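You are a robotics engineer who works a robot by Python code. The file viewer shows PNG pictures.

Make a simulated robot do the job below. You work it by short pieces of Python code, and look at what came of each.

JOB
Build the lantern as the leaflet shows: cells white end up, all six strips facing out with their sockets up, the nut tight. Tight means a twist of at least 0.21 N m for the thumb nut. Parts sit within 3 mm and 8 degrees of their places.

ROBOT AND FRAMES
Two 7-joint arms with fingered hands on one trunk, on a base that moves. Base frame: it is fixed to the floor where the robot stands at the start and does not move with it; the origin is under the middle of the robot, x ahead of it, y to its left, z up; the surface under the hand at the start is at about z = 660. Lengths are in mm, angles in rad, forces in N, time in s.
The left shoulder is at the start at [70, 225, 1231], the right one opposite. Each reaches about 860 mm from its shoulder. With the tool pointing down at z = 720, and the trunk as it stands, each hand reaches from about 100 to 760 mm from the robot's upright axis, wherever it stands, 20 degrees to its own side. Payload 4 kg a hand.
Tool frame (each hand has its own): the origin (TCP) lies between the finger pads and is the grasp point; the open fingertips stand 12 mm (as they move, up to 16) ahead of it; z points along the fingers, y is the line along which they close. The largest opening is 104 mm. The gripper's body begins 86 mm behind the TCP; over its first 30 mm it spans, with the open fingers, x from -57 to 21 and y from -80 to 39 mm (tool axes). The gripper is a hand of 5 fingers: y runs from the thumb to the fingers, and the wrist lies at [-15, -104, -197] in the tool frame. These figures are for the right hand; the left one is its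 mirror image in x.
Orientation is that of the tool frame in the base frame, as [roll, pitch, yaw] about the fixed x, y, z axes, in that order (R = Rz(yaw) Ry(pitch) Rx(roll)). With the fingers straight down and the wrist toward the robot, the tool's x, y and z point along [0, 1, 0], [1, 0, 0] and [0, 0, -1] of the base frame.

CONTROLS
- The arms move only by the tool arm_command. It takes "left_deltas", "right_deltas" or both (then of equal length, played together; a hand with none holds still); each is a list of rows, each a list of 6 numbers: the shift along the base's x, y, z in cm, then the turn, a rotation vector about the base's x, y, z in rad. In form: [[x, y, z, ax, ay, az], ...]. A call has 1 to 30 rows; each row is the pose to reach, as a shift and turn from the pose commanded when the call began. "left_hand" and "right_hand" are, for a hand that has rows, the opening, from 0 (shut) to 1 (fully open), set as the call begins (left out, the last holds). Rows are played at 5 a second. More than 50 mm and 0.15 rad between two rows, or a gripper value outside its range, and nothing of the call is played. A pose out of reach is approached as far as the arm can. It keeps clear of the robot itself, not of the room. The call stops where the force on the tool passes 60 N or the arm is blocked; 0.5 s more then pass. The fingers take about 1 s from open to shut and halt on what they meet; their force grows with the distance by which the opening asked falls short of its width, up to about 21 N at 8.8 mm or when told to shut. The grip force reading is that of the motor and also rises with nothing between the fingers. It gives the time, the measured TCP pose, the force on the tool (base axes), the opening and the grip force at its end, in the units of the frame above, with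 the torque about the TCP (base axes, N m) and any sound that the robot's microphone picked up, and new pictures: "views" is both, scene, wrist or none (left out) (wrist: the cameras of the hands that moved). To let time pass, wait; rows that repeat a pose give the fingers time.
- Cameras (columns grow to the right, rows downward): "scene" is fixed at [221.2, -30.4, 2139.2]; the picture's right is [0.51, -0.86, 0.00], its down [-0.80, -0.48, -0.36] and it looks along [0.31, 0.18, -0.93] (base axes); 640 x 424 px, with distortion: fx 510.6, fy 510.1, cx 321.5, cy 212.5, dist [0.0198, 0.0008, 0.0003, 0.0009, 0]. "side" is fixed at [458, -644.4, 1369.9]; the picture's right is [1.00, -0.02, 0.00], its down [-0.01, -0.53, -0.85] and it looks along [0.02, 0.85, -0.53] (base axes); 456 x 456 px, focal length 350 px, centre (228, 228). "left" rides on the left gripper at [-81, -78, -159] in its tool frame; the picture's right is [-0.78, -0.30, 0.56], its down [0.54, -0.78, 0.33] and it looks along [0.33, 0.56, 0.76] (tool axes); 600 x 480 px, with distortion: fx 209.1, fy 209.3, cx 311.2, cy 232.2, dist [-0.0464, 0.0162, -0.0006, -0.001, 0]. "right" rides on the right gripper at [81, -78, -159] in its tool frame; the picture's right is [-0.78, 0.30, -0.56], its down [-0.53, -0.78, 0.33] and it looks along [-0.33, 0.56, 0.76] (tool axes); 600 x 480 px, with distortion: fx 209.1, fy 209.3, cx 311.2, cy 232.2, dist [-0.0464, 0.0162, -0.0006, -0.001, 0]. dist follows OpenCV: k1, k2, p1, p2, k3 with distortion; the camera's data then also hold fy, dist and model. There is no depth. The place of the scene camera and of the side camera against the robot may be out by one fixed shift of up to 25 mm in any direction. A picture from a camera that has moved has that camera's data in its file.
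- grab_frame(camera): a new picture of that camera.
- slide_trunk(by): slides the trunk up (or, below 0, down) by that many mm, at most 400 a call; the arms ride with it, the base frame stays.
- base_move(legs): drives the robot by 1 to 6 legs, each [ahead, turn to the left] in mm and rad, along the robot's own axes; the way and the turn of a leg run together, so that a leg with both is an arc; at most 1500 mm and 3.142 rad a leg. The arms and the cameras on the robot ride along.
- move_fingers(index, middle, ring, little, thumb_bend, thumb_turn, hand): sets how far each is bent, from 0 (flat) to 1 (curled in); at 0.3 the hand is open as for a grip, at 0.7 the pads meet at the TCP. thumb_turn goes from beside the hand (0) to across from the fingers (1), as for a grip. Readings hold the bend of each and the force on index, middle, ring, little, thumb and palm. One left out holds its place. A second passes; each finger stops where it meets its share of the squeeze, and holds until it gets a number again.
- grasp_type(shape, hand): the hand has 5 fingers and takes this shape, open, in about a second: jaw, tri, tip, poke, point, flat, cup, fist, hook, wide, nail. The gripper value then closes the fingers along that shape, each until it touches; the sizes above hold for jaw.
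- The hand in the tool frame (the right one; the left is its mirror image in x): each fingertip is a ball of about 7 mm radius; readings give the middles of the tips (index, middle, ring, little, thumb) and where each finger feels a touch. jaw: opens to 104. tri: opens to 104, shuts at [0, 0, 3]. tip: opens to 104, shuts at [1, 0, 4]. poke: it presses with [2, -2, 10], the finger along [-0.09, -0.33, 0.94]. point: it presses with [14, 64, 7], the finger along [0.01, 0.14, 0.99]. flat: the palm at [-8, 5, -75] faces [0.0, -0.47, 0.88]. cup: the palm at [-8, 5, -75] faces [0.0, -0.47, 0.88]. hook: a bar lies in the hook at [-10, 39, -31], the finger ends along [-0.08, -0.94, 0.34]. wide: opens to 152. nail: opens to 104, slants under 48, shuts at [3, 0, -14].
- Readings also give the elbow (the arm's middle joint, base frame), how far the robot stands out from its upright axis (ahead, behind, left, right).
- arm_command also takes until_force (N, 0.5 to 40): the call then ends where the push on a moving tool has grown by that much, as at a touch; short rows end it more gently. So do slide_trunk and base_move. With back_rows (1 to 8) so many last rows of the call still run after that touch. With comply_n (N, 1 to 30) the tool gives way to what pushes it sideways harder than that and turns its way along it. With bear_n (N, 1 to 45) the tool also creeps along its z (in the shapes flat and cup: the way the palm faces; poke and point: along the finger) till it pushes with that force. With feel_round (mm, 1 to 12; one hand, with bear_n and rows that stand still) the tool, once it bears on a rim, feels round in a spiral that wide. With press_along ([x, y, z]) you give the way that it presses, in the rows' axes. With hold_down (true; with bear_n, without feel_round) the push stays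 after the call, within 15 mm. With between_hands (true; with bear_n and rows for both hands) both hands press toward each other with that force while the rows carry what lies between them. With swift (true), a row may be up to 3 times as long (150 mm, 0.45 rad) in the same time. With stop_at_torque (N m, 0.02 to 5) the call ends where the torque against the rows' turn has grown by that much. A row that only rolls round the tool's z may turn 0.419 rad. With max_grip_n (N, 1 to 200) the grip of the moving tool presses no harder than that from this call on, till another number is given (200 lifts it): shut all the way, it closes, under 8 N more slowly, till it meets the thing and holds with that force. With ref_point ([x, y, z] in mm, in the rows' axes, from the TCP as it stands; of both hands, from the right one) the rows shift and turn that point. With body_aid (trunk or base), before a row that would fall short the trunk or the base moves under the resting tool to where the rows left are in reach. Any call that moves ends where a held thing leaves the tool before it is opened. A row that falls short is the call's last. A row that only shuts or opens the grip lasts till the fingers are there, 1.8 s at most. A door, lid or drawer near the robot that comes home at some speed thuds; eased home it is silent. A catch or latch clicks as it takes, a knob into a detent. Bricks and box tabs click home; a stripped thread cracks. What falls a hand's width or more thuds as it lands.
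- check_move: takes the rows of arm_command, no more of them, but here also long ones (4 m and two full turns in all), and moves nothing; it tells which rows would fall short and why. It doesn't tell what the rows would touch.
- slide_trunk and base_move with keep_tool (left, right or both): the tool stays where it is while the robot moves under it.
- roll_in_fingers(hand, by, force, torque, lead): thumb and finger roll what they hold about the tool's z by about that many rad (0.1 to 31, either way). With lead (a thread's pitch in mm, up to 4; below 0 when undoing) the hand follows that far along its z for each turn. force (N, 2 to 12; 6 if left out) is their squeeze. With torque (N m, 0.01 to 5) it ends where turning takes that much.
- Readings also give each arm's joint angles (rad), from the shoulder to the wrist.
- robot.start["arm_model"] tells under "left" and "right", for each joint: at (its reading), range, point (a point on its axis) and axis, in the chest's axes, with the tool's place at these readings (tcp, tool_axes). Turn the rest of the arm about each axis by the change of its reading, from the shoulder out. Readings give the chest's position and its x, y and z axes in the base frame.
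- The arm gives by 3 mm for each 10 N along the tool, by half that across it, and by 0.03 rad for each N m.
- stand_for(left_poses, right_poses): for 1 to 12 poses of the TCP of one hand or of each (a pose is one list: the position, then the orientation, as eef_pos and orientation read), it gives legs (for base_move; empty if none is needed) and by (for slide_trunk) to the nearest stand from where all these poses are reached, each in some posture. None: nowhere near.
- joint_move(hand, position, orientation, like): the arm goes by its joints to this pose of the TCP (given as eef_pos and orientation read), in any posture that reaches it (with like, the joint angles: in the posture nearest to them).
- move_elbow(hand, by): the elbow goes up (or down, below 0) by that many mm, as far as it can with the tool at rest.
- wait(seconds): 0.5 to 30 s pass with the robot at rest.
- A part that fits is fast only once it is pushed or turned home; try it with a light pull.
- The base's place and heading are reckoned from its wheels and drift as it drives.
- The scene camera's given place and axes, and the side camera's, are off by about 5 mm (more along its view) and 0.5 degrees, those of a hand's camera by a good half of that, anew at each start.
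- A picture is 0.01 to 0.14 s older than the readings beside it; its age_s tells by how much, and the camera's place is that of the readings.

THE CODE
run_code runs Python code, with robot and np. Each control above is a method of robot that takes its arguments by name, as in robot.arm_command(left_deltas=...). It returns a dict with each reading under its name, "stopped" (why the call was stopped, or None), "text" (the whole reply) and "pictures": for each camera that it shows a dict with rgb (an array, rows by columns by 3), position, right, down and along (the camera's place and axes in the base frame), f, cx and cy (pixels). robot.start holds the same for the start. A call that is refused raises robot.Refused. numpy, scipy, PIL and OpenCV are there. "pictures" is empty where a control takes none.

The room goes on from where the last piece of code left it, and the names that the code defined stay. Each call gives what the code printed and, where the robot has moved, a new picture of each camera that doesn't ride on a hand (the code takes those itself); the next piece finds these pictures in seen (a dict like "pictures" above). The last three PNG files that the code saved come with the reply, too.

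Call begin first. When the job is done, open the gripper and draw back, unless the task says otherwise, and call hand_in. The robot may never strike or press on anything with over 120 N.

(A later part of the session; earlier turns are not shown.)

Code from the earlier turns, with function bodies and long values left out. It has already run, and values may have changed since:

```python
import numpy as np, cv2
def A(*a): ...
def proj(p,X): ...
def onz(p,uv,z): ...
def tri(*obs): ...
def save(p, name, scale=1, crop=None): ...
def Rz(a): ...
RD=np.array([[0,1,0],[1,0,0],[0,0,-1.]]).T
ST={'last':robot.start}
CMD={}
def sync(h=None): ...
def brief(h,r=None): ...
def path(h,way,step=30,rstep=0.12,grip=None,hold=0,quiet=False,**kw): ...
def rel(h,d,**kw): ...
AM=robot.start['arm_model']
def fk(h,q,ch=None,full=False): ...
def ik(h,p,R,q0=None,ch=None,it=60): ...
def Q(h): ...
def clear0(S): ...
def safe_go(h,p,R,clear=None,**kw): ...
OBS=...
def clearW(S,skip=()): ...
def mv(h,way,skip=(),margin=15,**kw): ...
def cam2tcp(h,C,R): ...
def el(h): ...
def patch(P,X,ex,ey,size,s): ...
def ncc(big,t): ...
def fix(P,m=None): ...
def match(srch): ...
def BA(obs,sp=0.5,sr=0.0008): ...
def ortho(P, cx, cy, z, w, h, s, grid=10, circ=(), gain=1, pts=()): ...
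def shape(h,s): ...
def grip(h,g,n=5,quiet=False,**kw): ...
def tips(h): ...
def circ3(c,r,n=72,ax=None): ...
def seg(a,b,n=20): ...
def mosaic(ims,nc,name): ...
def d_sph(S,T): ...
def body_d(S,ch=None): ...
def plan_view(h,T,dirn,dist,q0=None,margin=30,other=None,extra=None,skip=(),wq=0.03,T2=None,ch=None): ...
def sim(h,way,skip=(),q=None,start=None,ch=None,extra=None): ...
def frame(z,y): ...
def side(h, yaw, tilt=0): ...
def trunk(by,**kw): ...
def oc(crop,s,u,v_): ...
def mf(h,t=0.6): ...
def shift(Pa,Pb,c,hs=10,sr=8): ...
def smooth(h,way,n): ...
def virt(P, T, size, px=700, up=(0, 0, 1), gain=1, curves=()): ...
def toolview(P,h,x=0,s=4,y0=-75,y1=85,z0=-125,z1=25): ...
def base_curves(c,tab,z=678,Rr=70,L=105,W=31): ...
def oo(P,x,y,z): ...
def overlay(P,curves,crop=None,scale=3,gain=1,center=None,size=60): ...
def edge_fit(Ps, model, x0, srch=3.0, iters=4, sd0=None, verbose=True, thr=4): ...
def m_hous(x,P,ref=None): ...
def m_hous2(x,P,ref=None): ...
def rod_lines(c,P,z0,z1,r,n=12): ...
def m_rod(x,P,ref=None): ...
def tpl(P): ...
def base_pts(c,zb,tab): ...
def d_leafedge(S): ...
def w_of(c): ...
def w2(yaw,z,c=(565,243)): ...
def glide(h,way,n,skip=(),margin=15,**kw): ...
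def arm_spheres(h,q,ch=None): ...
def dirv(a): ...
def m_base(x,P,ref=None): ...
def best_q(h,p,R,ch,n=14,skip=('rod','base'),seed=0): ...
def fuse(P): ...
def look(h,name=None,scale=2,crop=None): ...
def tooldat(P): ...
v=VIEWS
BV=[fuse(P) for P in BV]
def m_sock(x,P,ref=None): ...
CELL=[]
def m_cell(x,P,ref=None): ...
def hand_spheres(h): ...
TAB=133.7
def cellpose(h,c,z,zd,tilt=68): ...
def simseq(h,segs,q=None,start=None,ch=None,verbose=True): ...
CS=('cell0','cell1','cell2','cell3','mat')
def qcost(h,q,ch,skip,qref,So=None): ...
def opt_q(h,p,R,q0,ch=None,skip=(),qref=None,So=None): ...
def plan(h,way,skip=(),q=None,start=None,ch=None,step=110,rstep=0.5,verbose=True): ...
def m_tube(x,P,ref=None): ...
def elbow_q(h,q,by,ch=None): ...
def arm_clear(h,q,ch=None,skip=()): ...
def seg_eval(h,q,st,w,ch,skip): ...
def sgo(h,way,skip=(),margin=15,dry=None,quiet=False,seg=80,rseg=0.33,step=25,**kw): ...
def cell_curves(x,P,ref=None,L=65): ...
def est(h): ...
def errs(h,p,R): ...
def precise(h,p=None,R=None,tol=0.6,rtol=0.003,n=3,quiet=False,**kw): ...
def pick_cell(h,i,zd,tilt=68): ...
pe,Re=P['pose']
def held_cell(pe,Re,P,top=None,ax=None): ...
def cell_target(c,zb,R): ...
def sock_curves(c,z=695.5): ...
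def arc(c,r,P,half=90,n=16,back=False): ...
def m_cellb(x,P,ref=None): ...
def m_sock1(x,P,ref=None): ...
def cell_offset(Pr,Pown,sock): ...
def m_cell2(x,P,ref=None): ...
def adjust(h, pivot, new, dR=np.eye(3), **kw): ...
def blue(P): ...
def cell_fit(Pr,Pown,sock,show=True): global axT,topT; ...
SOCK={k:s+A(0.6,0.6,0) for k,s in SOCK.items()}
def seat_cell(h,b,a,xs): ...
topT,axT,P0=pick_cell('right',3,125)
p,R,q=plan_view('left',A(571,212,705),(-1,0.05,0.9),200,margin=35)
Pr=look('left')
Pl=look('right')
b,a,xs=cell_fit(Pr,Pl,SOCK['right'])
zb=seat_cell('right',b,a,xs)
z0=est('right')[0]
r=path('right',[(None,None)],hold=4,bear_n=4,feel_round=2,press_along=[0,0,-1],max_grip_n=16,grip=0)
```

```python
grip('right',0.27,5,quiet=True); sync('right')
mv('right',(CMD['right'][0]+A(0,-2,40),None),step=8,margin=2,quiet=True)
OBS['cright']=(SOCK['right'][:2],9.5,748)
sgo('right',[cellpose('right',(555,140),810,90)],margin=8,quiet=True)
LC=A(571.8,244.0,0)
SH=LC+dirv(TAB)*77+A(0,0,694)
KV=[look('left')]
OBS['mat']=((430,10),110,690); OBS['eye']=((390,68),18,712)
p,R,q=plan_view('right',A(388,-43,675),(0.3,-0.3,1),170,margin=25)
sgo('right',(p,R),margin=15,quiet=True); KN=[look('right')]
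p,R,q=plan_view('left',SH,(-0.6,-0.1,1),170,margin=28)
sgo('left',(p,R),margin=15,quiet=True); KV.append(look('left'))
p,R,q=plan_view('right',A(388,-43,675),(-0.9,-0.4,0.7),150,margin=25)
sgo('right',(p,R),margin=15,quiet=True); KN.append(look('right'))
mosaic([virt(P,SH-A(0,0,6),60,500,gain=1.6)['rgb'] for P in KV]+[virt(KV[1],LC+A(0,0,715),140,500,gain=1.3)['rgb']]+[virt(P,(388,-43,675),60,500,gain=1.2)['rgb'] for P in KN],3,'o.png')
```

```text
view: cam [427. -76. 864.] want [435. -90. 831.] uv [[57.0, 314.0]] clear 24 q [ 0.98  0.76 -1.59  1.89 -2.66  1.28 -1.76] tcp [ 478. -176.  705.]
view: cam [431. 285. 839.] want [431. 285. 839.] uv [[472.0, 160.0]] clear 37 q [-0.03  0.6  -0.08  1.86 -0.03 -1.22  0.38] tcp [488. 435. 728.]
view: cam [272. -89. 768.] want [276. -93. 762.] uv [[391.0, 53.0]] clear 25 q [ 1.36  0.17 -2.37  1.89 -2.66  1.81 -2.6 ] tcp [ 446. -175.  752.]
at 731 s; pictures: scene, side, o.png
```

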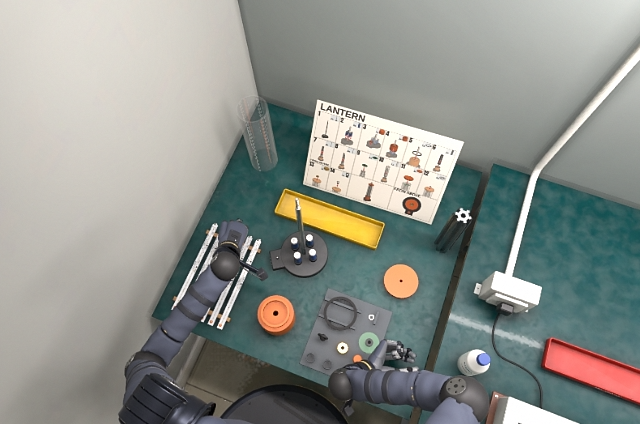

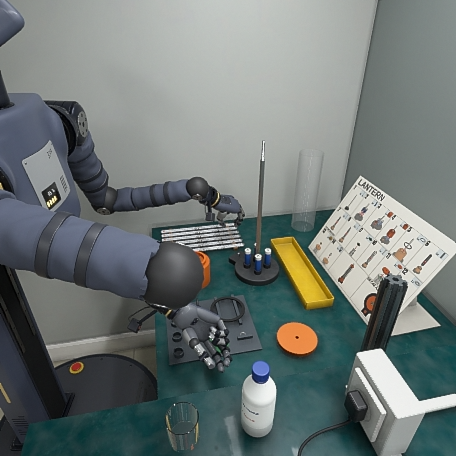

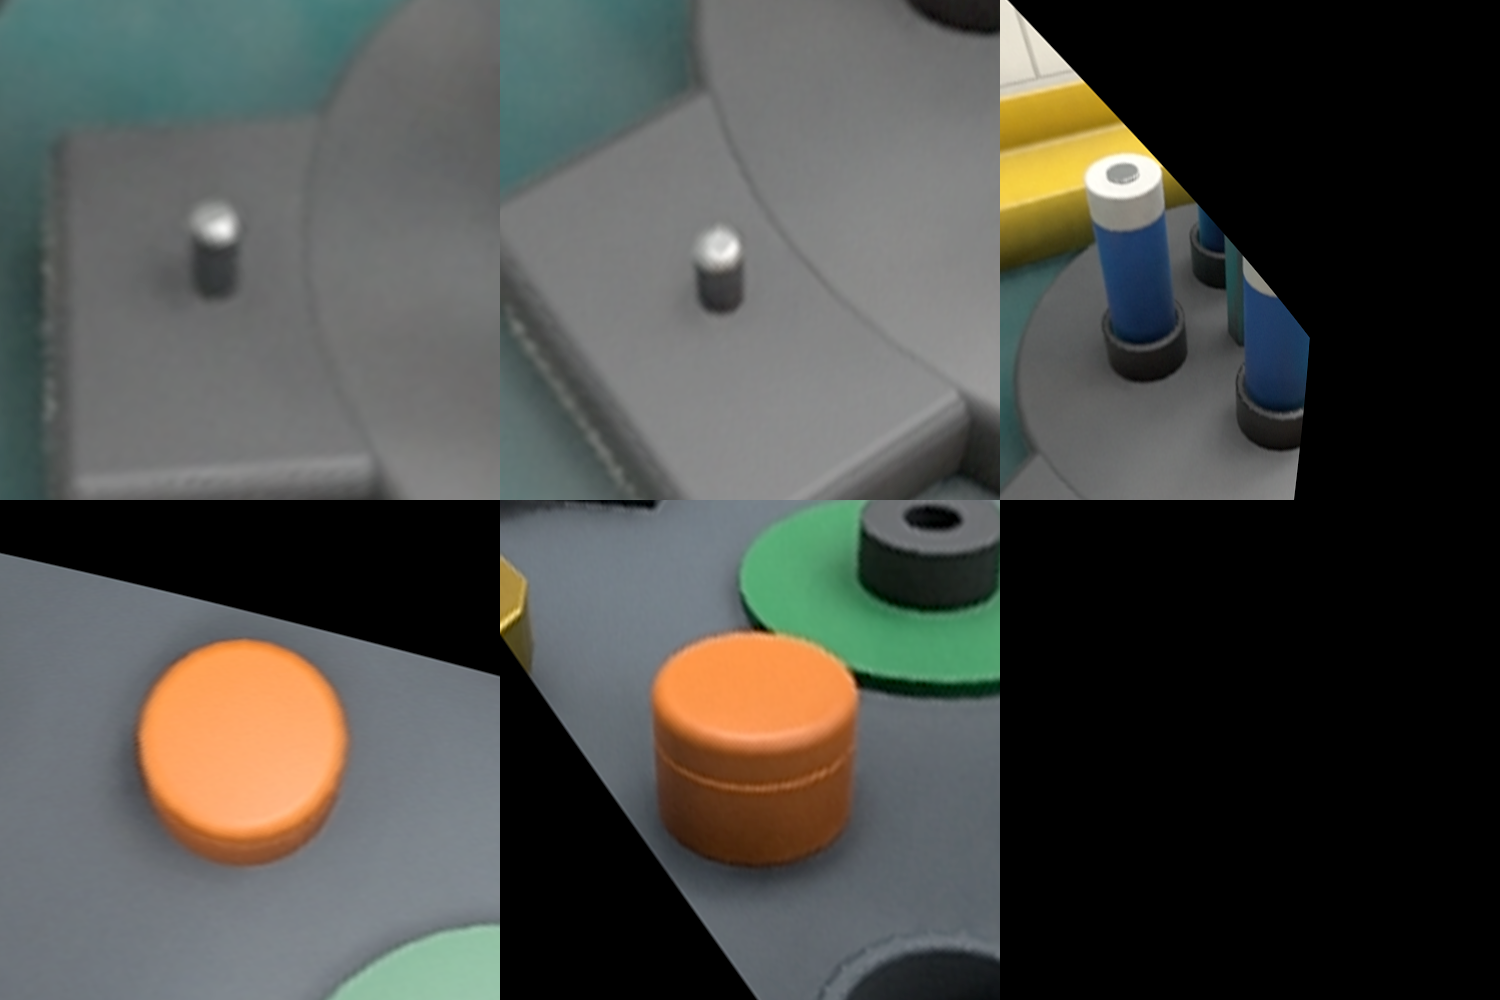

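```python
def m_knob(x,P,ref=None):
    c=A(x[0],x[1],0); return [arc(c+A(0,0,x[2]),x[3],P,75,16),arc(c+A(0,0,x[4]),x[3]-0.6,P,70,16,back=True)]+rod_lines(c,P,x[2]+2,x[4]-3,x[3],6)
xk=edge_fit(KN+[v[5],v[6]],m_knob,[387.5,-43,666,12,683.5],6,iters=6,sd0=[5,5,2,1,3])
def m_shaft(x,P,ref=None):
    c=A(x[0],x[1],0); return [arc(c+A(0,0,682),3,P,70,8),arc(c+A(0,0,x[2]),2.6,P,70,8,back=True)]+rod_lines(c,P,683,692,3,6)
def vray(Vp,u,v_): return (Vp,(u,v_))
a_=virt(KV[0],SH-A(0,0,6),60,500); b_=virt(KV[1],SH-A(0,0,6),60,500)
X,res=tri((a_,(214,220)),(b_,(219,247))); print(X,res, onz(a_,(214,220),694),onz(b_,(219,247),694),[onz(P,proj(P,A(*c,686)),694) for P,c in zip(BV,((516,306),(514.3,310.6)))])
xsf=edge_fit(KV+BV,m_shaft,[518,300,694],3,sd0=[5,5,1])
mosaic([overlay(P,m_shaft(xsf,P),center=SH,size=25,scale=9,gain=1.5) for P in KV+BV]+[overlay(P,m_knob(xk,P),center=(388,-43,675),size=50,scale=4.5) for P in KN],3,'o.png')
sgo('right',(A(560,-150,880),Rz(40)@RD),quiet=True)
sgo('left',[cellpose('left',(450,330),850,-100,80),cellpose('left',(400,130),820,-140,90),cellpose('left',xk,740,-150,90)],margin=10)
```

```text
fit [388.04 -43.96 667.    11.86 684.79] n 170 med px 0.25
[515.339 302.706 693.949] [0.3 0.3] [515.685 302.73  694.   ] [514.94  302.717 694.   ] [array([515.183, 300.08 , 694.   ]), array([516.2  , 304.286, 694.   ])]
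fit [516.52 297.99 694.21] n 49 med px 0.47
L t=748 p [387.5, -43.8, 744.8] F [-0.9, -1.2, 0.1] T [0.05, 0.03, -0.01] gap 27.1 grip 0.0 ff [0.0, 0.1, 0.0, 0.0, 0.0, 0.0]  
  q [ 0.264  0.215 -0.805  1.977  0.447 -1.349 -0.117] elbow [166.6, 279.8, 835.1] out [619.0, 270.0, 351.0, 537.0] chest z 1144.6 clear (np.float64(41.352153547899206), 'mat')
at 748 s; pictures: scene, side, o.png
```

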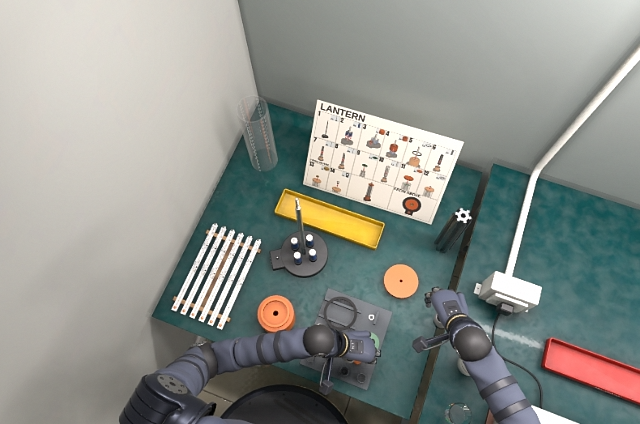

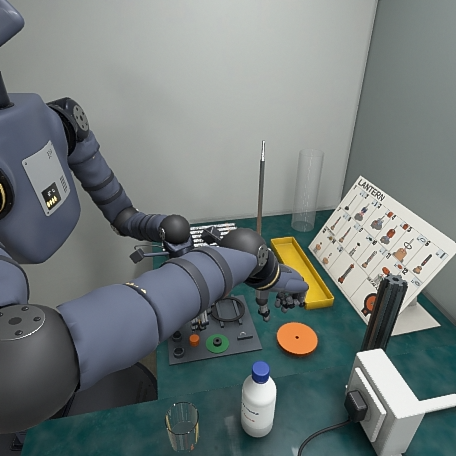

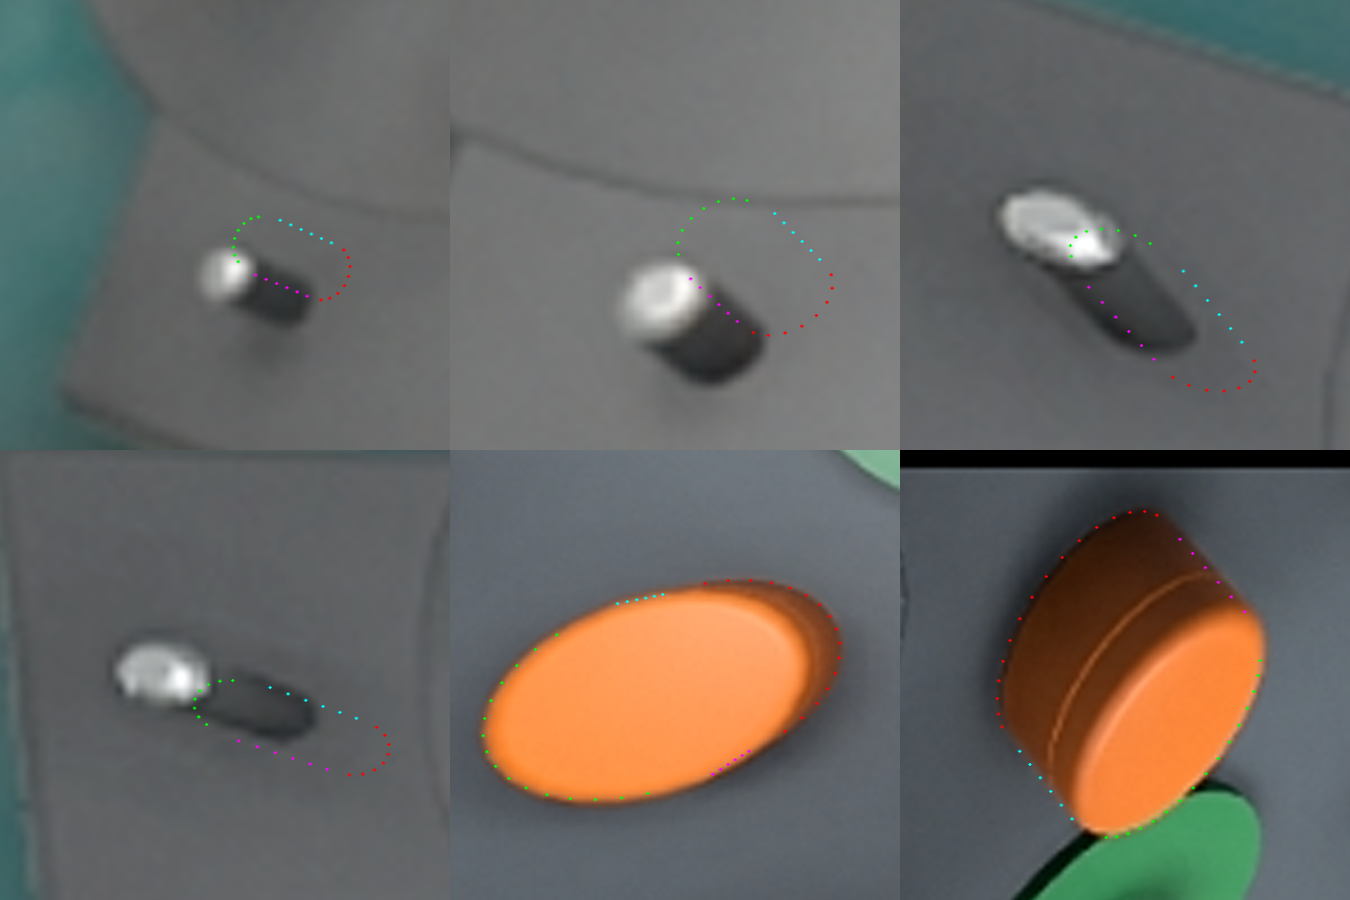

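```python
xsf=edge_fit(KV+BV,m_shaft,[515.4,302.7,694],2,sd0=[2,2,1]); SH=A(xsf)
grip('left',0.36,3,quiet=True)
precise('left',*cellpose('left',xk,705,-150,90),skip=('mat',))
P=look('left'); x=edge_fit([dict(P,nomask=1)],lambda x,P,ref=None:[circ3((x[0],x[1],683.5),11.8,30)],xk[:2],3); assert np.linalg.norm(x-xk[:2])<2.5
c=(x+xk[:2])/2
r=mv('left',cellpose('left',c,678,-150,90),skip=('mat','table'),step=4,until_force=2,quiet=True); assert not r['stopped']
precise('left')
grip('left',0,8,max_grip_n=5,quiet=True); grip('left',0,4,max_grip_n=14); print(ST['last'].get('left_touch'))
r=rel('left',(0,0,25),step=4)
P=look('left'); T=tooldat(P)
def m_knobT(x,P,ref=None): return [circ3((x[0],x[1],x[2]),11.8,30)]
xt=edge_fit([dict(T,nomask=1)],m_knobT,[0,0.5,3.5-5.5],4,sd0=[3,3,.02])
save(overlay(T,m_knobT(xt,T),(265,225,375,335),6),'o.png')
```

```text
fit [515.59 302.9  692.21] n 98 med px 0.26
precise left 2 [388.  -44.  708.5] err [ 0.13  0.25 -0.02] [-0.28  0.11 -0.15]
fit [387.45 -44.74] n 31 med px 0.25
precise left 2 [387.7 -44.3 681.5] err [-0.42 -0.58  0.54] [ 0.07 -0.05  0.1 ]
L t=760 p [388.1, -44.5, 681.5] F [0.0, 0.6, -0.7] T [-0.01, 0.04, 0.02] gap 16.0 grip 13.7 ff [6.5, 7.3, 0.1, 0.0, 12.3, 0.0]  
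[[-5.6, 9.7, 2.8], [6.1, 11.7, 2.4], None, None, [0.6, -10.8, 2.5]]
L t=762 p [388.6, -44.0, 706.6] F [0.5, -0.1, 0.1] T [0.02, 0.0, -0.01] gap 15.8 grip 13.9 ff [6.6, 7.3, 0.0, 0.1, 12.4, 0.1]  
fit [ 0.92  1.27 -2.  ] n 30 med px 0.22
at 762 s; pictures: scene, side, o.png
```

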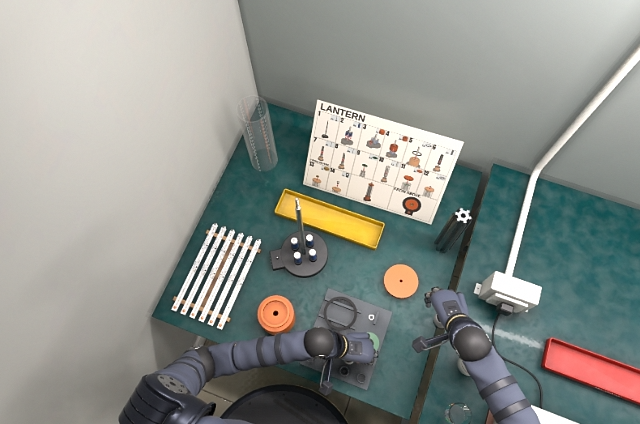

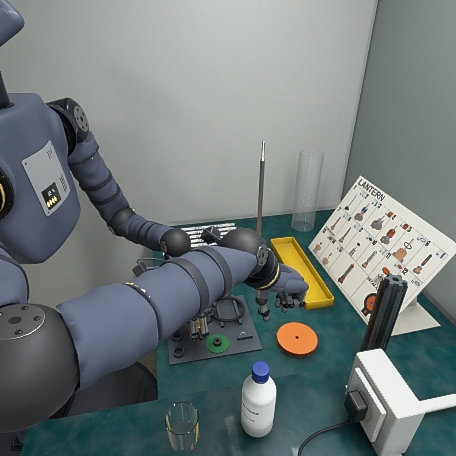

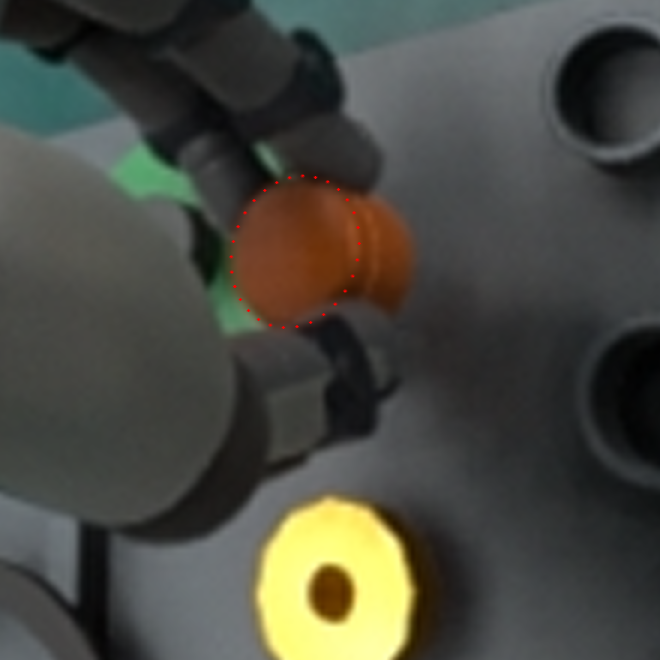

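```python
sgo('left',[cellpose('left',xk,800,-150,90)],skip=('mat',),quiet=True)
sgo('left',[cellpose('left',(430,180),810,-100,90),cellpose('left',(490,325),790,-55,90)])
Rk=side('left',-50,90)
precise('left',A(SH[0],SH[1],697+15)-Rk@A(0.3,0.5,0),Rk,margin=8,step=12)
p,R,q=plan_view('right',A(515,303,695),(-0.8,-1,0.9),220,margin=30)
sgo('right',[(A(500,-20,850),None),(p,R)],margin=18,quiet=True)
Pr=look('right'); Pl=look('left'); pe,Re=Pl['pose']; kb=pe+Re@A(0.3,0.5,15); print(kb)
def kn_curves(kb,P): return m_knob([kb[0],kb[1],kb[2],11.9,kb[2]+17.8],P)
mosaic([overlay(P,kn_curves(kb,P)+m_shaft(SH,P),center=kb,size=35,scale=9,gain=1.5) for P in (Pr,Pl)],2,'o.png')
```

```text
L t=771 p [491.0, 326.0, 792.3] F [0.6, 0.3, -0.2] T [0.01, 0.03, 0.03] gap 15.7 grip 14.5 ff [7.3, 7.2, 0.0, 0.0, 12.6, 0.0]  
  q [ 0.134  0.45  -0.126  2.058  0.014 -1.656  0.806] elbow [131.7, 367.6, 852.1] out [619.0, 270.0, 437.0, 536.0] chest z 1145.5 clear (np.float64(74.3232845992927), 'rod')
Traceback (most recent call last):
  File "code91", line 5, in <module>
    precise('left',A(SH[0],SH[1],697+15)-Rk@A(0.3,0.5,0),Rk,margin=8,step=12)
    ~~~~~~~^^^^^^^^^^^^^^^^^^^^^^^^^^^^^^^^^^^^^^^^^^^^^^^^^^^^^^^^^^^^^^^^^^
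  File "code73", line 11, in precise
    if np.linalg.norm(p-CMD[h][0])>1e-6 or np.abs(R-CMD[h][1]).max()>1e-6: mv(h,(p,R),quiet=True,hold=1,**kw)
                                                                           ~~^^^^^^^^^^^^^^^^^^^^^^^^^^^^^^^^
RuntimeError: CLEAR (3.0, 'base')
at 771 s; pictures: scene, side
```

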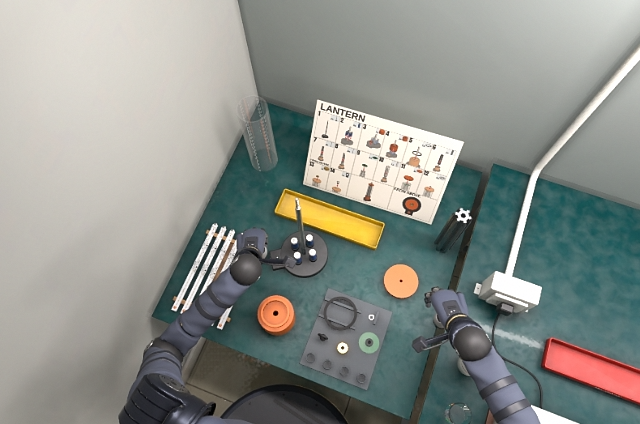

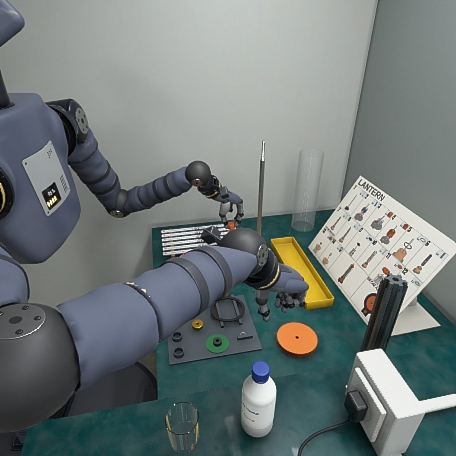

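```python
OBS['base']=(LC[:2],71,683)
precise('left',A(SH[0],SH[1],697+15)-Rk@A(0.3,0.5,0),Rk,margin=8,step=12)
p,R,q=plan_view('right',A(515,303,695),(-0.8,-1,0.9),220,margin=30)
sgo('right',[(A(500,-20,850),None),(p,R)],margin=18,quiet=True)
Pr=look('right'); Pl=look('left'); pe,Re=Pl['pose']; kb=pe+Re@A(0.3,0.5,15); print(kb)
def kn_curves(kb,P): return m_knob([kb[0],kb[1],kb[2],11.9,kb[2]+17.8],P)
mosaic([overlay(P,kn_curves(kb,P)+m_shaft(SH,P),center=kb,size=35,scale=9,gain=1.5) for P in (Pr,Pl)],2,'o.png')
```

```text
precise left 0 [515.4 302.4 712. ] err [-0.35  0.04  0.25] [ 0.02 -0.04 -0.14]
view: cam [423. 146. 909.] want [403. 162. 821.] uv [[295.0, 122.0]] clear 26 q [ 1.12  0.08 -1.68  1.3  -1.86  0.86 -2.36] tcp [436. 146. 715.]
[515.462 302.646 697.109]
at 779 s; pictures: scene, side, o.png
```

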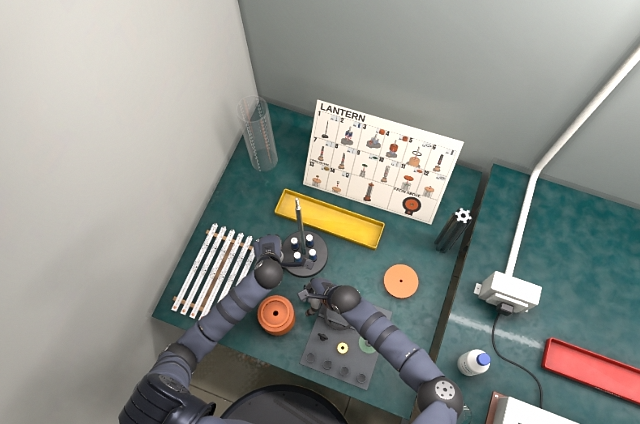

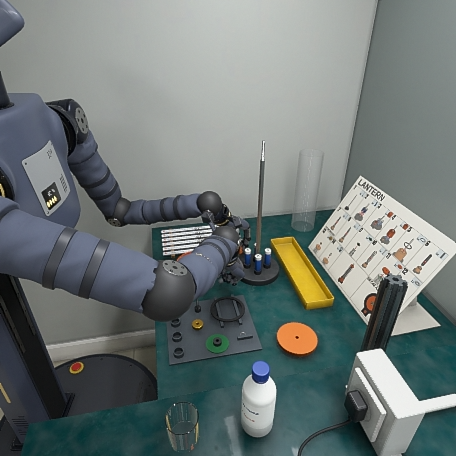

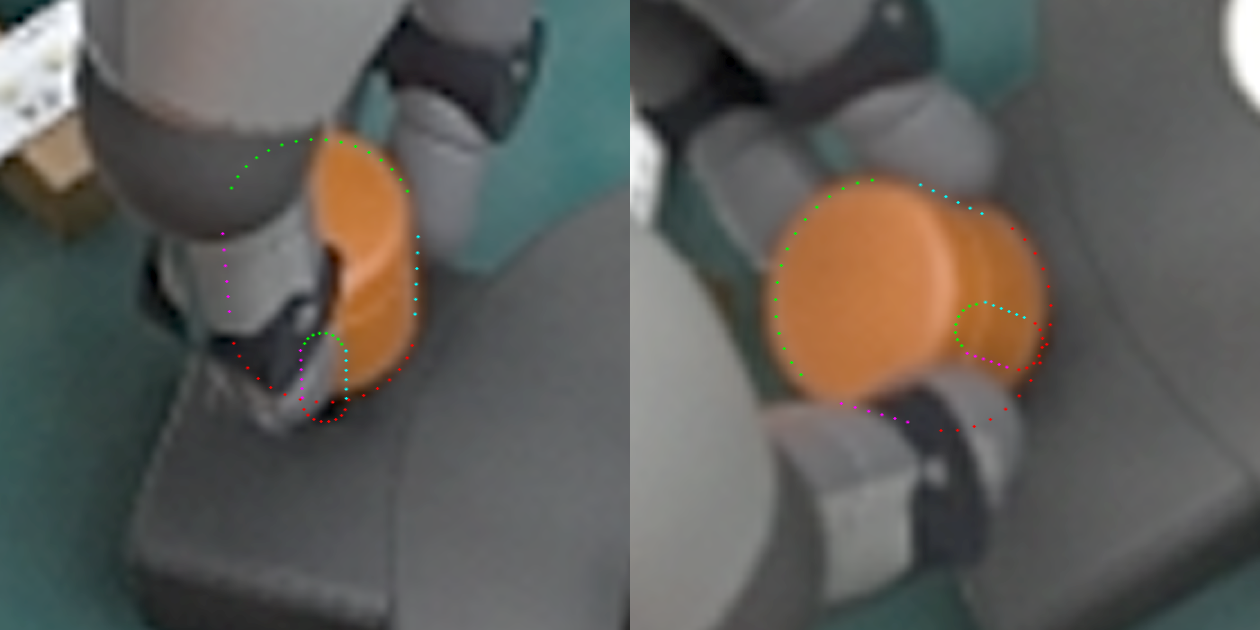

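```python
def notes(r): return [l for l in r['text'].split('\n') if not l.startswith(('left_','right_','clock','trunk','robot x','stands','chest','left joints','right joints'))]
z0=est('left')[0]
r=rel('left',(0,0,-17),step=1,until_force=3); print(est('left')[0]-z0,notes(r))
r=path('left',[(None,None)],hold=4,bear_n=8,feel_round=2,press_along=[0,0,-1],max_grip_n=200,grip=0)
print(est('left')[0]-z0,notes(r))
mosaic([overlay(look(h),[],center=kb-A(0,0,8),size=35,scale=9,gain=1.5) for h in ('right','left')],2,'o.png')
```

```text
L t=781 p [516.9, 302.1, 708.4] F [-0.5, -0.2, 1.1] T [0.0, 0.03, 0.03] gap 15.6 grip 14.2 ff [7.0, 7.3, 0.0, 0.1, 13.2, 0.0] STOP: stopped in row 7 (left hand): the force on the tool changed by as much as was asked; the commanded pose now lies on the row's line, as far along as the tool got 
[ 1.583 -0.242 -3.416] ['stops so far: 2', "stopped in row 7 (left hand): the force on the tool changed by as much as was asked; the commanded pose now lies on the row's line, as far along as the tool got"]
L t=786 p [516.3, 301.8, 695.1] F [-1.4, -2.0, 3.9] T [0.04, -0.01, 0.01] gap 14.8 grip 21.1 ff [11.6, 12.0, 0.0, 0.1, 20.7, 0.0] STOP: stopped in row 5 (left hand): it sank and bears again, or is held from two sides; the commanded pose is now the measured one SOUND ['snap']
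[  1.374  -0.431 -17.147] ['the left tool went since the first touch: [0.2, -0.2, 0.2]', 'heard: snap', 'stops so far: 2', 'stopped in row 5 (left hand): it sank and bears again, or is held from two sides; the commanded pose is now the measured one']
at 786 s; pictures: scene, side, o.png
```

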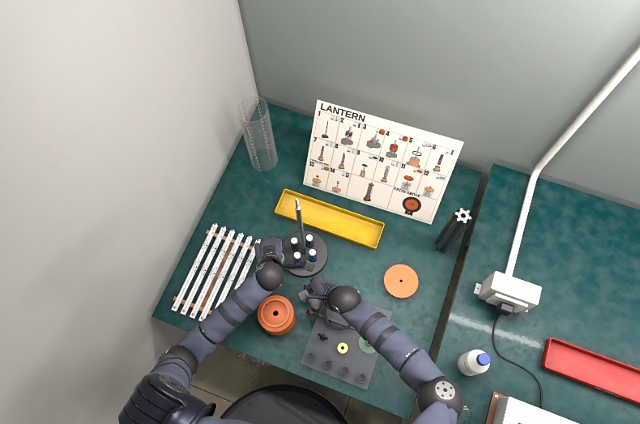

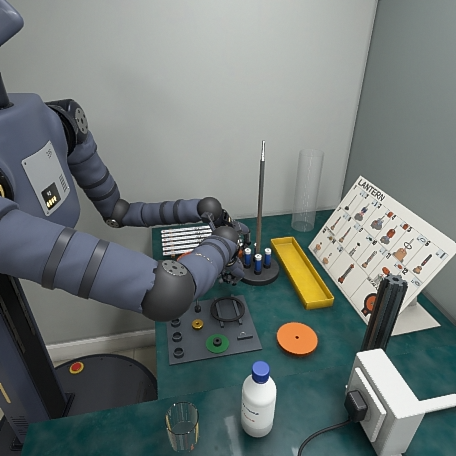

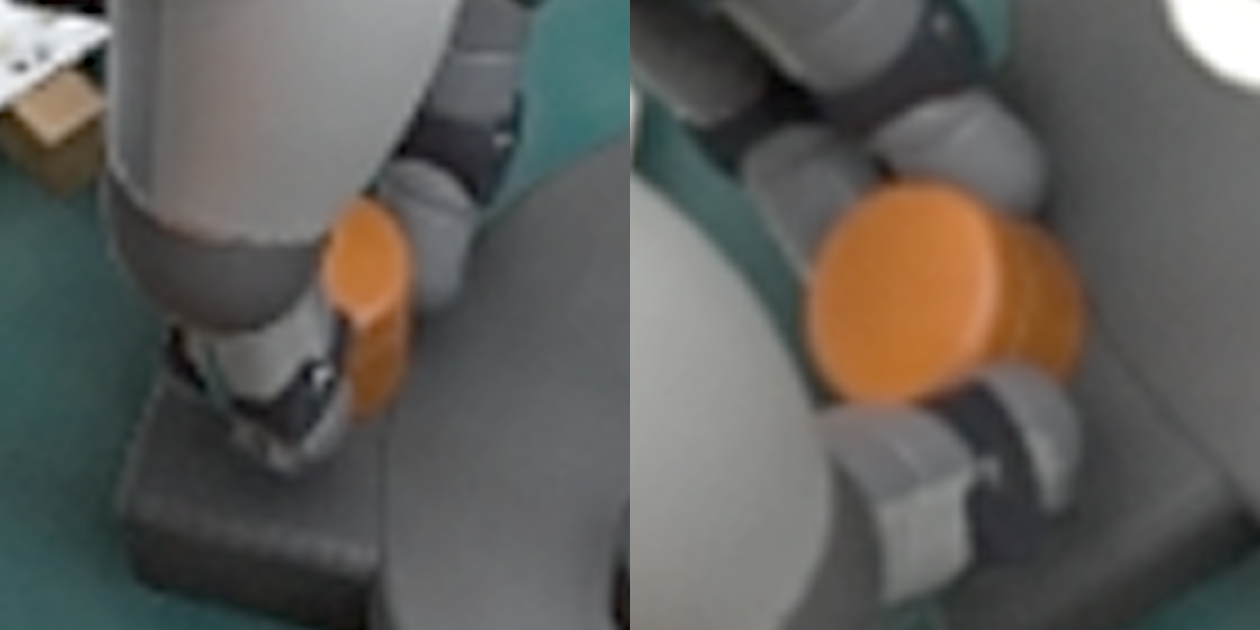

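```python
r=rel('left',(0,0,4),step=1,until_force=5); print(notes(r))
grip('left',0.38,5,quiet=True); sync('left')
mv('left',(CMD['left'][0]+A(0,0,45),None),step=10,margin=2,quiet=True)
OBS['knob']=(SH[:2],12,700)
P=look('left'); x=edge_fit([dict(P,nomask=1),look('right')],lambda x,P,ref=None:[circ3(x,11.8,30)],[SH[0],SH[1],698],3)
save(overlay(P,[circ3(x,11.8,30)],center=x,size=50,scale=5,gain=1.4),'o.png')
sgo('left',[cellpose('left',(500,400),880,-55,70)],quiet=True,margin=10)
sgo('right',[(A(440,60,830),side('right',100,50))],quiet=True)
shape('right','wide'); grip('right',0.85,4,quiet=True)
H0=A(372,208.4,0); Rh=side('right',100,30); zh=dirv(100)
def hpose(c,z): return (A(c[0],c[1],z)+zh*3,Rh)
d=(Q('right'),CMD['right'],None)
for way,skip in [([hpose(H0-zh*40,800)],()),(hpose(H0,714),('housing','mat')),(hpose(H0,850),('housing','mat')),(hpose(A(450,200),1165),('housing',)),(hpose(LC,1165),('housing',)),(hpose(LC,736),('housing','rod'))]:
    d=sgo('right',way,skip,dry=d[:3])
```

```text
L t=787 p [516.7, 302.2, 695.4] F [0.8, -0.9, -3.7] T [0.04, 0.0, 0.04] gap 13.8 grip 20.7 ff [10.6, 11.8, 0.1, 0.0, 19.1, 0.0]  
['stops so far: 2']
fit [516.36 305.   697.9 ] n 62 med px 0.04
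dry [378. 172. 800.] (28.7, 'dev') 0.001 elbow moves [-44] [ 0.03  0.08 -0.77  1.9  -2.74  0.73 -2.25] elbow [  93. -237.  817.] arm/body 145 9
dry [371. 211. 714.] (12.5, 'eye') 0 elbow moves [] [ 0.03  0.01 -0.85  1.57 -2.72  0.45 -2.33] elbow [  94. -215.  817.] arm/body 74 8
dry [371. 211. 850.] (28.7, 'eye') 0.024 elbow moves [] [-0.19 -0.34 -0.56  1.93 -2.8   0.99 -2.67] elbow [  30. -104.  841.] arm/body 186 -52
dry [ 449.  203. 1165.] (40.4, 'glass') 0.057 elbow moves [-7, -27, 25] [ 1.1  -0.07 -0.75  1.92 -2.44  1.42 -1.55] elbow [ 369. -187. 1010.] arm/body 106 185
dry [ 571.  247. 1165.] (49.4, 'rod') 0 elbow moves [] [ 1.23 -0.18 -0.71  1.37 -2.34  1.15 -1.84] elbow [ 379. -154. 1053.] arm/body 145 190
dry [571. 247. 736.] (13.2, 'tray2') 0.001 elbow moves [] [ 0.74 -0.13 -1.13  0.79 -1.76  0.23 -2.72] elbow [ 296. -163.  913.] arm/body 84 108
at 800 s; pictures: scene, side, o.png
```

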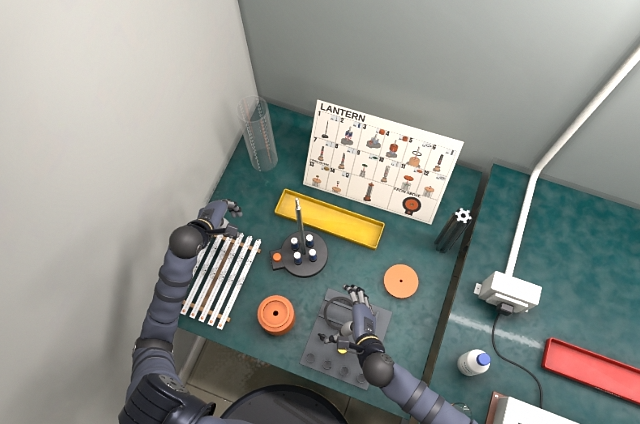

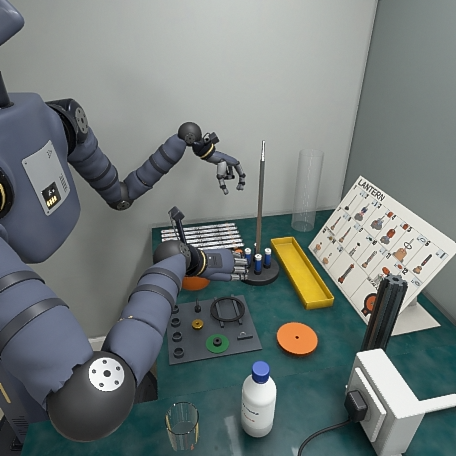

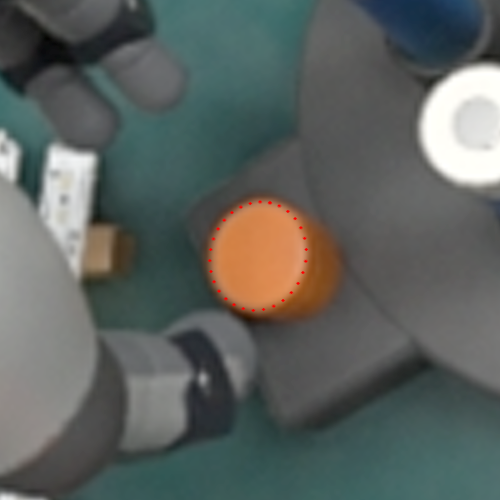

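```python
el('right')
def nullscan(h,p,R,q0,ch=None,skip=()):
    q,e=ik(h,p,R,q0,ch,it=100); lo,hi=np.array(AM[h]['range']).T
    if e>3e-3: print('no ik',e); return
    out=[q]
    for sg in (1,-1):
        qq=q.copy(); prev=None
        for k in range(14):
            pp,RR,pts,axs=fk(h,qq,ch,True); J=np.r_[np.cross(axs,pp-pts).T/300,axs.T]; n=np.linalg.svd(J)[2][-1]
            n=n*sg if prev is None else n*np.sign(n@prev); prev=n
            qn,e2=ik(h,p,R,qq+0.3*n,ch,it=10)
            if e2>3e-3 or np.linalg.norm(qn-qq)<0.1: break
            qq=qn; out=out+[qq] if sg==1 else [qq]+out
    for qq in out[::2]: print('  ',qq.round(2),'elbow',fk(h,qq,ch,True)[2][3].round(),'arm/body %.0f %.0f'%arm_clear(h,qq,ch,skip))
for zd,tl in ((100,30),(125,30),(75,30)):
    print(zd,tl); nullscan('right',A(372,210,714),side('right',zd,tl),Q('right'))
```

```text
q [ 1.014  0.618 -1.557  2.054 -2.765  0.785 -1.332] elbow [309.0, -399.2, 997.5] out [545.0, 270.0, 486.0, 462.0] chest z 1146.5 clear (np.float64(52.51138191336345), 'dev')
100 30
   [-0.18 -0.24 -0.51  1.57 -2.54  0.64 -2.93] elbow [  31. -137.  830.] arm/body 63 -33
   [-0.02 -0.04 -0.77  1.57 -2.65  0.49 -2.49] elbow [  77. -199.  817.] arm/body 63 0
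   [ 0.09  0.07 -0.93  1.57 -2.8   0.42 -2.15] elbow [ 113. -231.  819.] arm/body 63 20
125 30
   [ 1.32 -0.1  -2.5   1.36 -1.37 -0.53 -2.12] elbow [ 383. -181. 1049.] arm/body 51 198
   [ 1.18  0.05 -2.24  1.36 -1.58 -0.32 -2.17] elbow [ 371. -225. 1009.] arm/body 51 198
   [ 1.03  0.14 -2.    1.36 -1.97 -0.14 -2.  ] elbow [ 348. -253.  969.] arm/body 51 187
   [ 0.97  0.16 -1.91  1.36 -2.42 -0.08 -1.63] elbow [ 337. -260.  955.] arm/body 51 181
   [ 0.94  0.17 -1.87  1.36 -2.8  -0.07 -1.28] elbow [ 332. -263.  948.] arm/body 51 178
75 30
no ik 0.09650634293498647
at 800 s; pictures: none, as the robot has not moved
```

```python
Ps=look('scene','scene.png',2); Pd=look('side','side.png',2); Pr=look('right','right.png',2)
brief('left'); brief('right')
```

```text
L t=800 p [498.4, 400.0, 883.3] F [0.4, -0.2, 0.5] T [0.04, -0.02, 0.01] gap 40.2 grip 0.1 ff [0.0, 0.1, 0.1, 0.0, 0.0, 0.0]  
R t=800 p [440.8, 60.3, 827.9] F [-0.6, -0.4, 0.7] T [0.0, 0.02, -0.01] gap 129.1 grip 0.0 ff [0.0, 0.0, 0.1, 0.0, 0.0, 0.0]
at 800 s; pictures: scene.png, side.png, right.png
```

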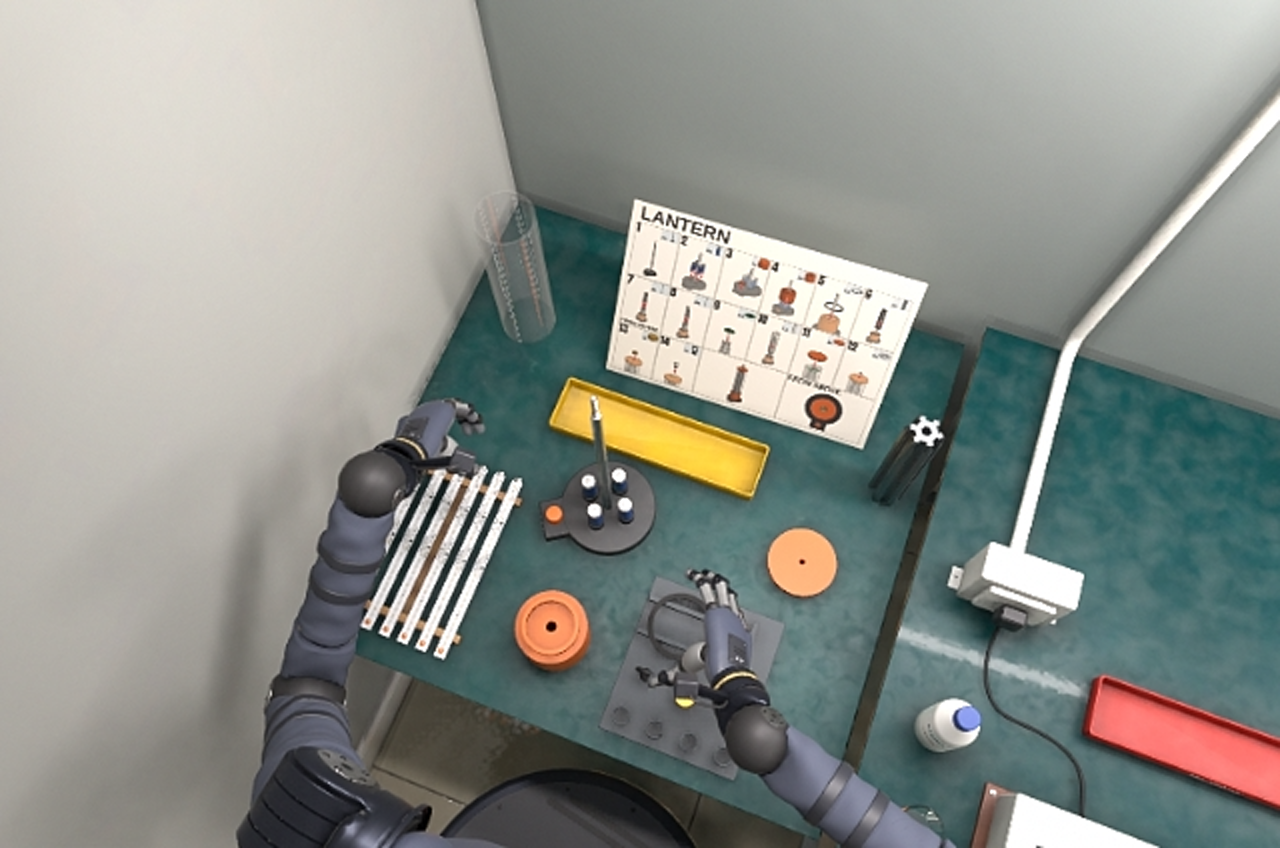

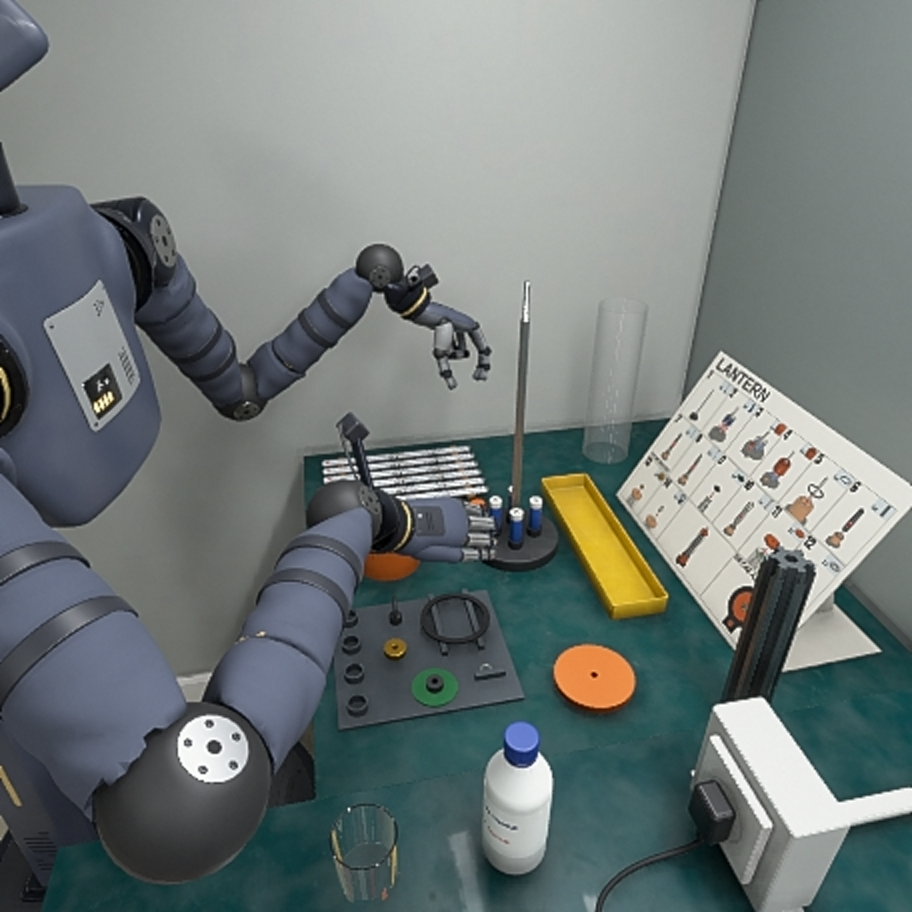

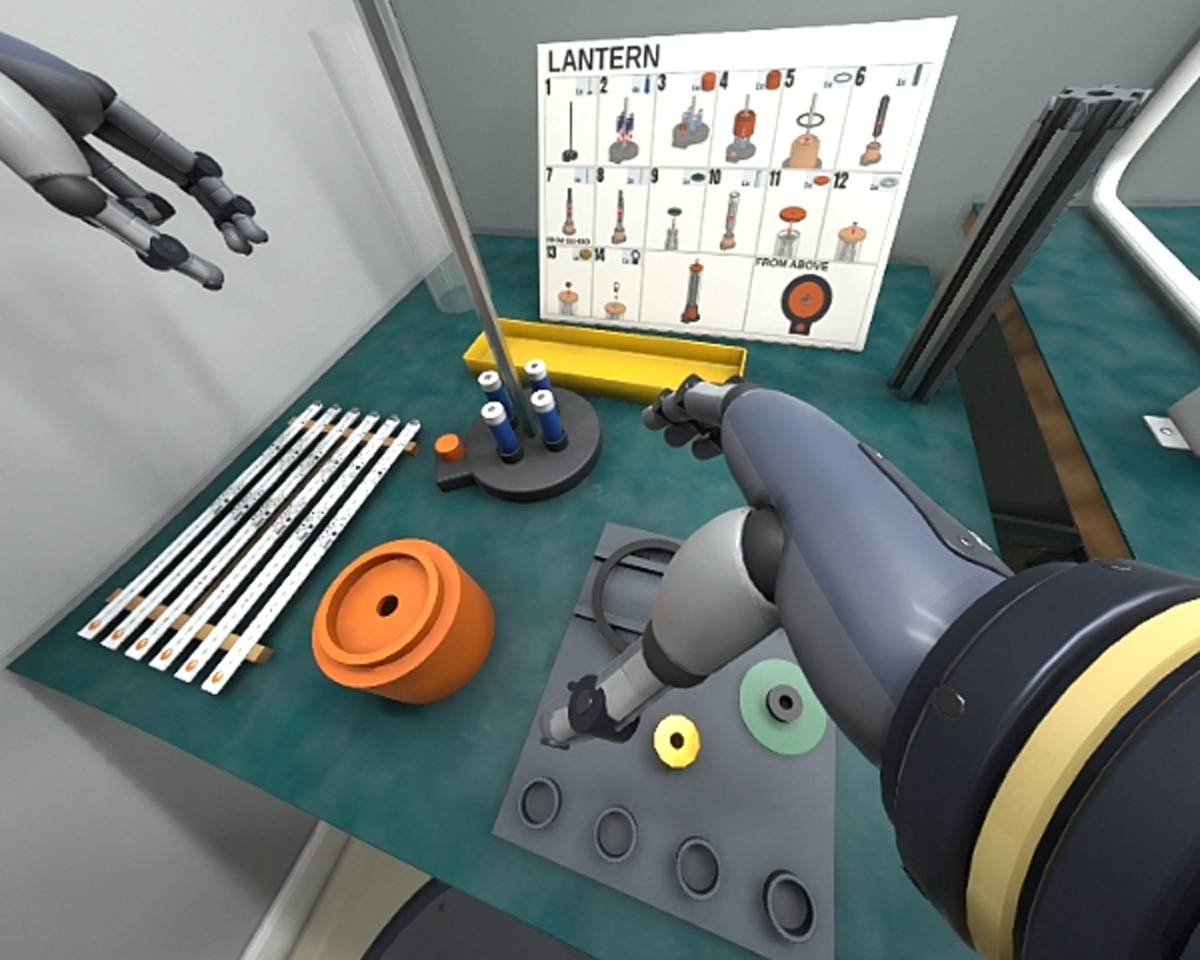

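```python
print([k for k in ST['last'].keys()])
print(ST['last']['chest'] if 'chest' in ST['last'] else None)
HC=A(372.0,208.4)
def hpose(c,z,zd,tilt,h='right',fw=0):
    R=side(h,zd,tilt); return (A(c[0],c[1],z)-R[:,2]*3.0+dirv(zd)*fw if len(dirv(zd))==3 else None,R)
print(dirv(10))
import inspect
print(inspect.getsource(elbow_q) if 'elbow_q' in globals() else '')
```

```text
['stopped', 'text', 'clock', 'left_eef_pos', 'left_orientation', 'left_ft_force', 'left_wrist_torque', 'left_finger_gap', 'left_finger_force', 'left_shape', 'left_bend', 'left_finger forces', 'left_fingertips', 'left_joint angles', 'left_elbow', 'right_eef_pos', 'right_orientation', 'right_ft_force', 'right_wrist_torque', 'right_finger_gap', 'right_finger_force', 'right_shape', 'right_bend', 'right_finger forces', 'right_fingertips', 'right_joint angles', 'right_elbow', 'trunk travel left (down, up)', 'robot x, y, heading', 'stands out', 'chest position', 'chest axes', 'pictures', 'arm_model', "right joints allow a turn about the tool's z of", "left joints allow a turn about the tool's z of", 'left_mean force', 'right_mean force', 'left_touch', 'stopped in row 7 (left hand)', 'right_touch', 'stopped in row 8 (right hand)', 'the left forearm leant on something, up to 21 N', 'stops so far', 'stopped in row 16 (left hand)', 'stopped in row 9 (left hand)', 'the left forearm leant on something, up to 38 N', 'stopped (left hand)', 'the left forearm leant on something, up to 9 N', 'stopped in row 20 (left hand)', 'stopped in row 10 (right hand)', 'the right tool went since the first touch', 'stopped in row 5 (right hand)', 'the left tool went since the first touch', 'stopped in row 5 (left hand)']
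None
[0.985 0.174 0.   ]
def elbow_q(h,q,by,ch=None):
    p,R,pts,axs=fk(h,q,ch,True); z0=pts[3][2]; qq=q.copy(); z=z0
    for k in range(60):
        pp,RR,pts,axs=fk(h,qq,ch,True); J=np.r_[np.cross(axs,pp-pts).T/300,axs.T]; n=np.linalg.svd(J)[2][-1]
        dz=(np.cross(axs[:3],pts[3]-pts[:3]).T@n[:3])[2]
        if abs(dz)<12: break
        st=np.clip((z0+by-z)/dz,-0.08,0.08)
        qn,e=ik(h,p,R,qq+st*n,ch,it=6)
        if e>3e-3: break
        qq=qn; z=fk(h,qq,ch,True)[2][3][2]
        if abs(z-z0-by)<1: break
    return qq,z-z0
at 800 s; pictures: none, as the robot has not moved
```

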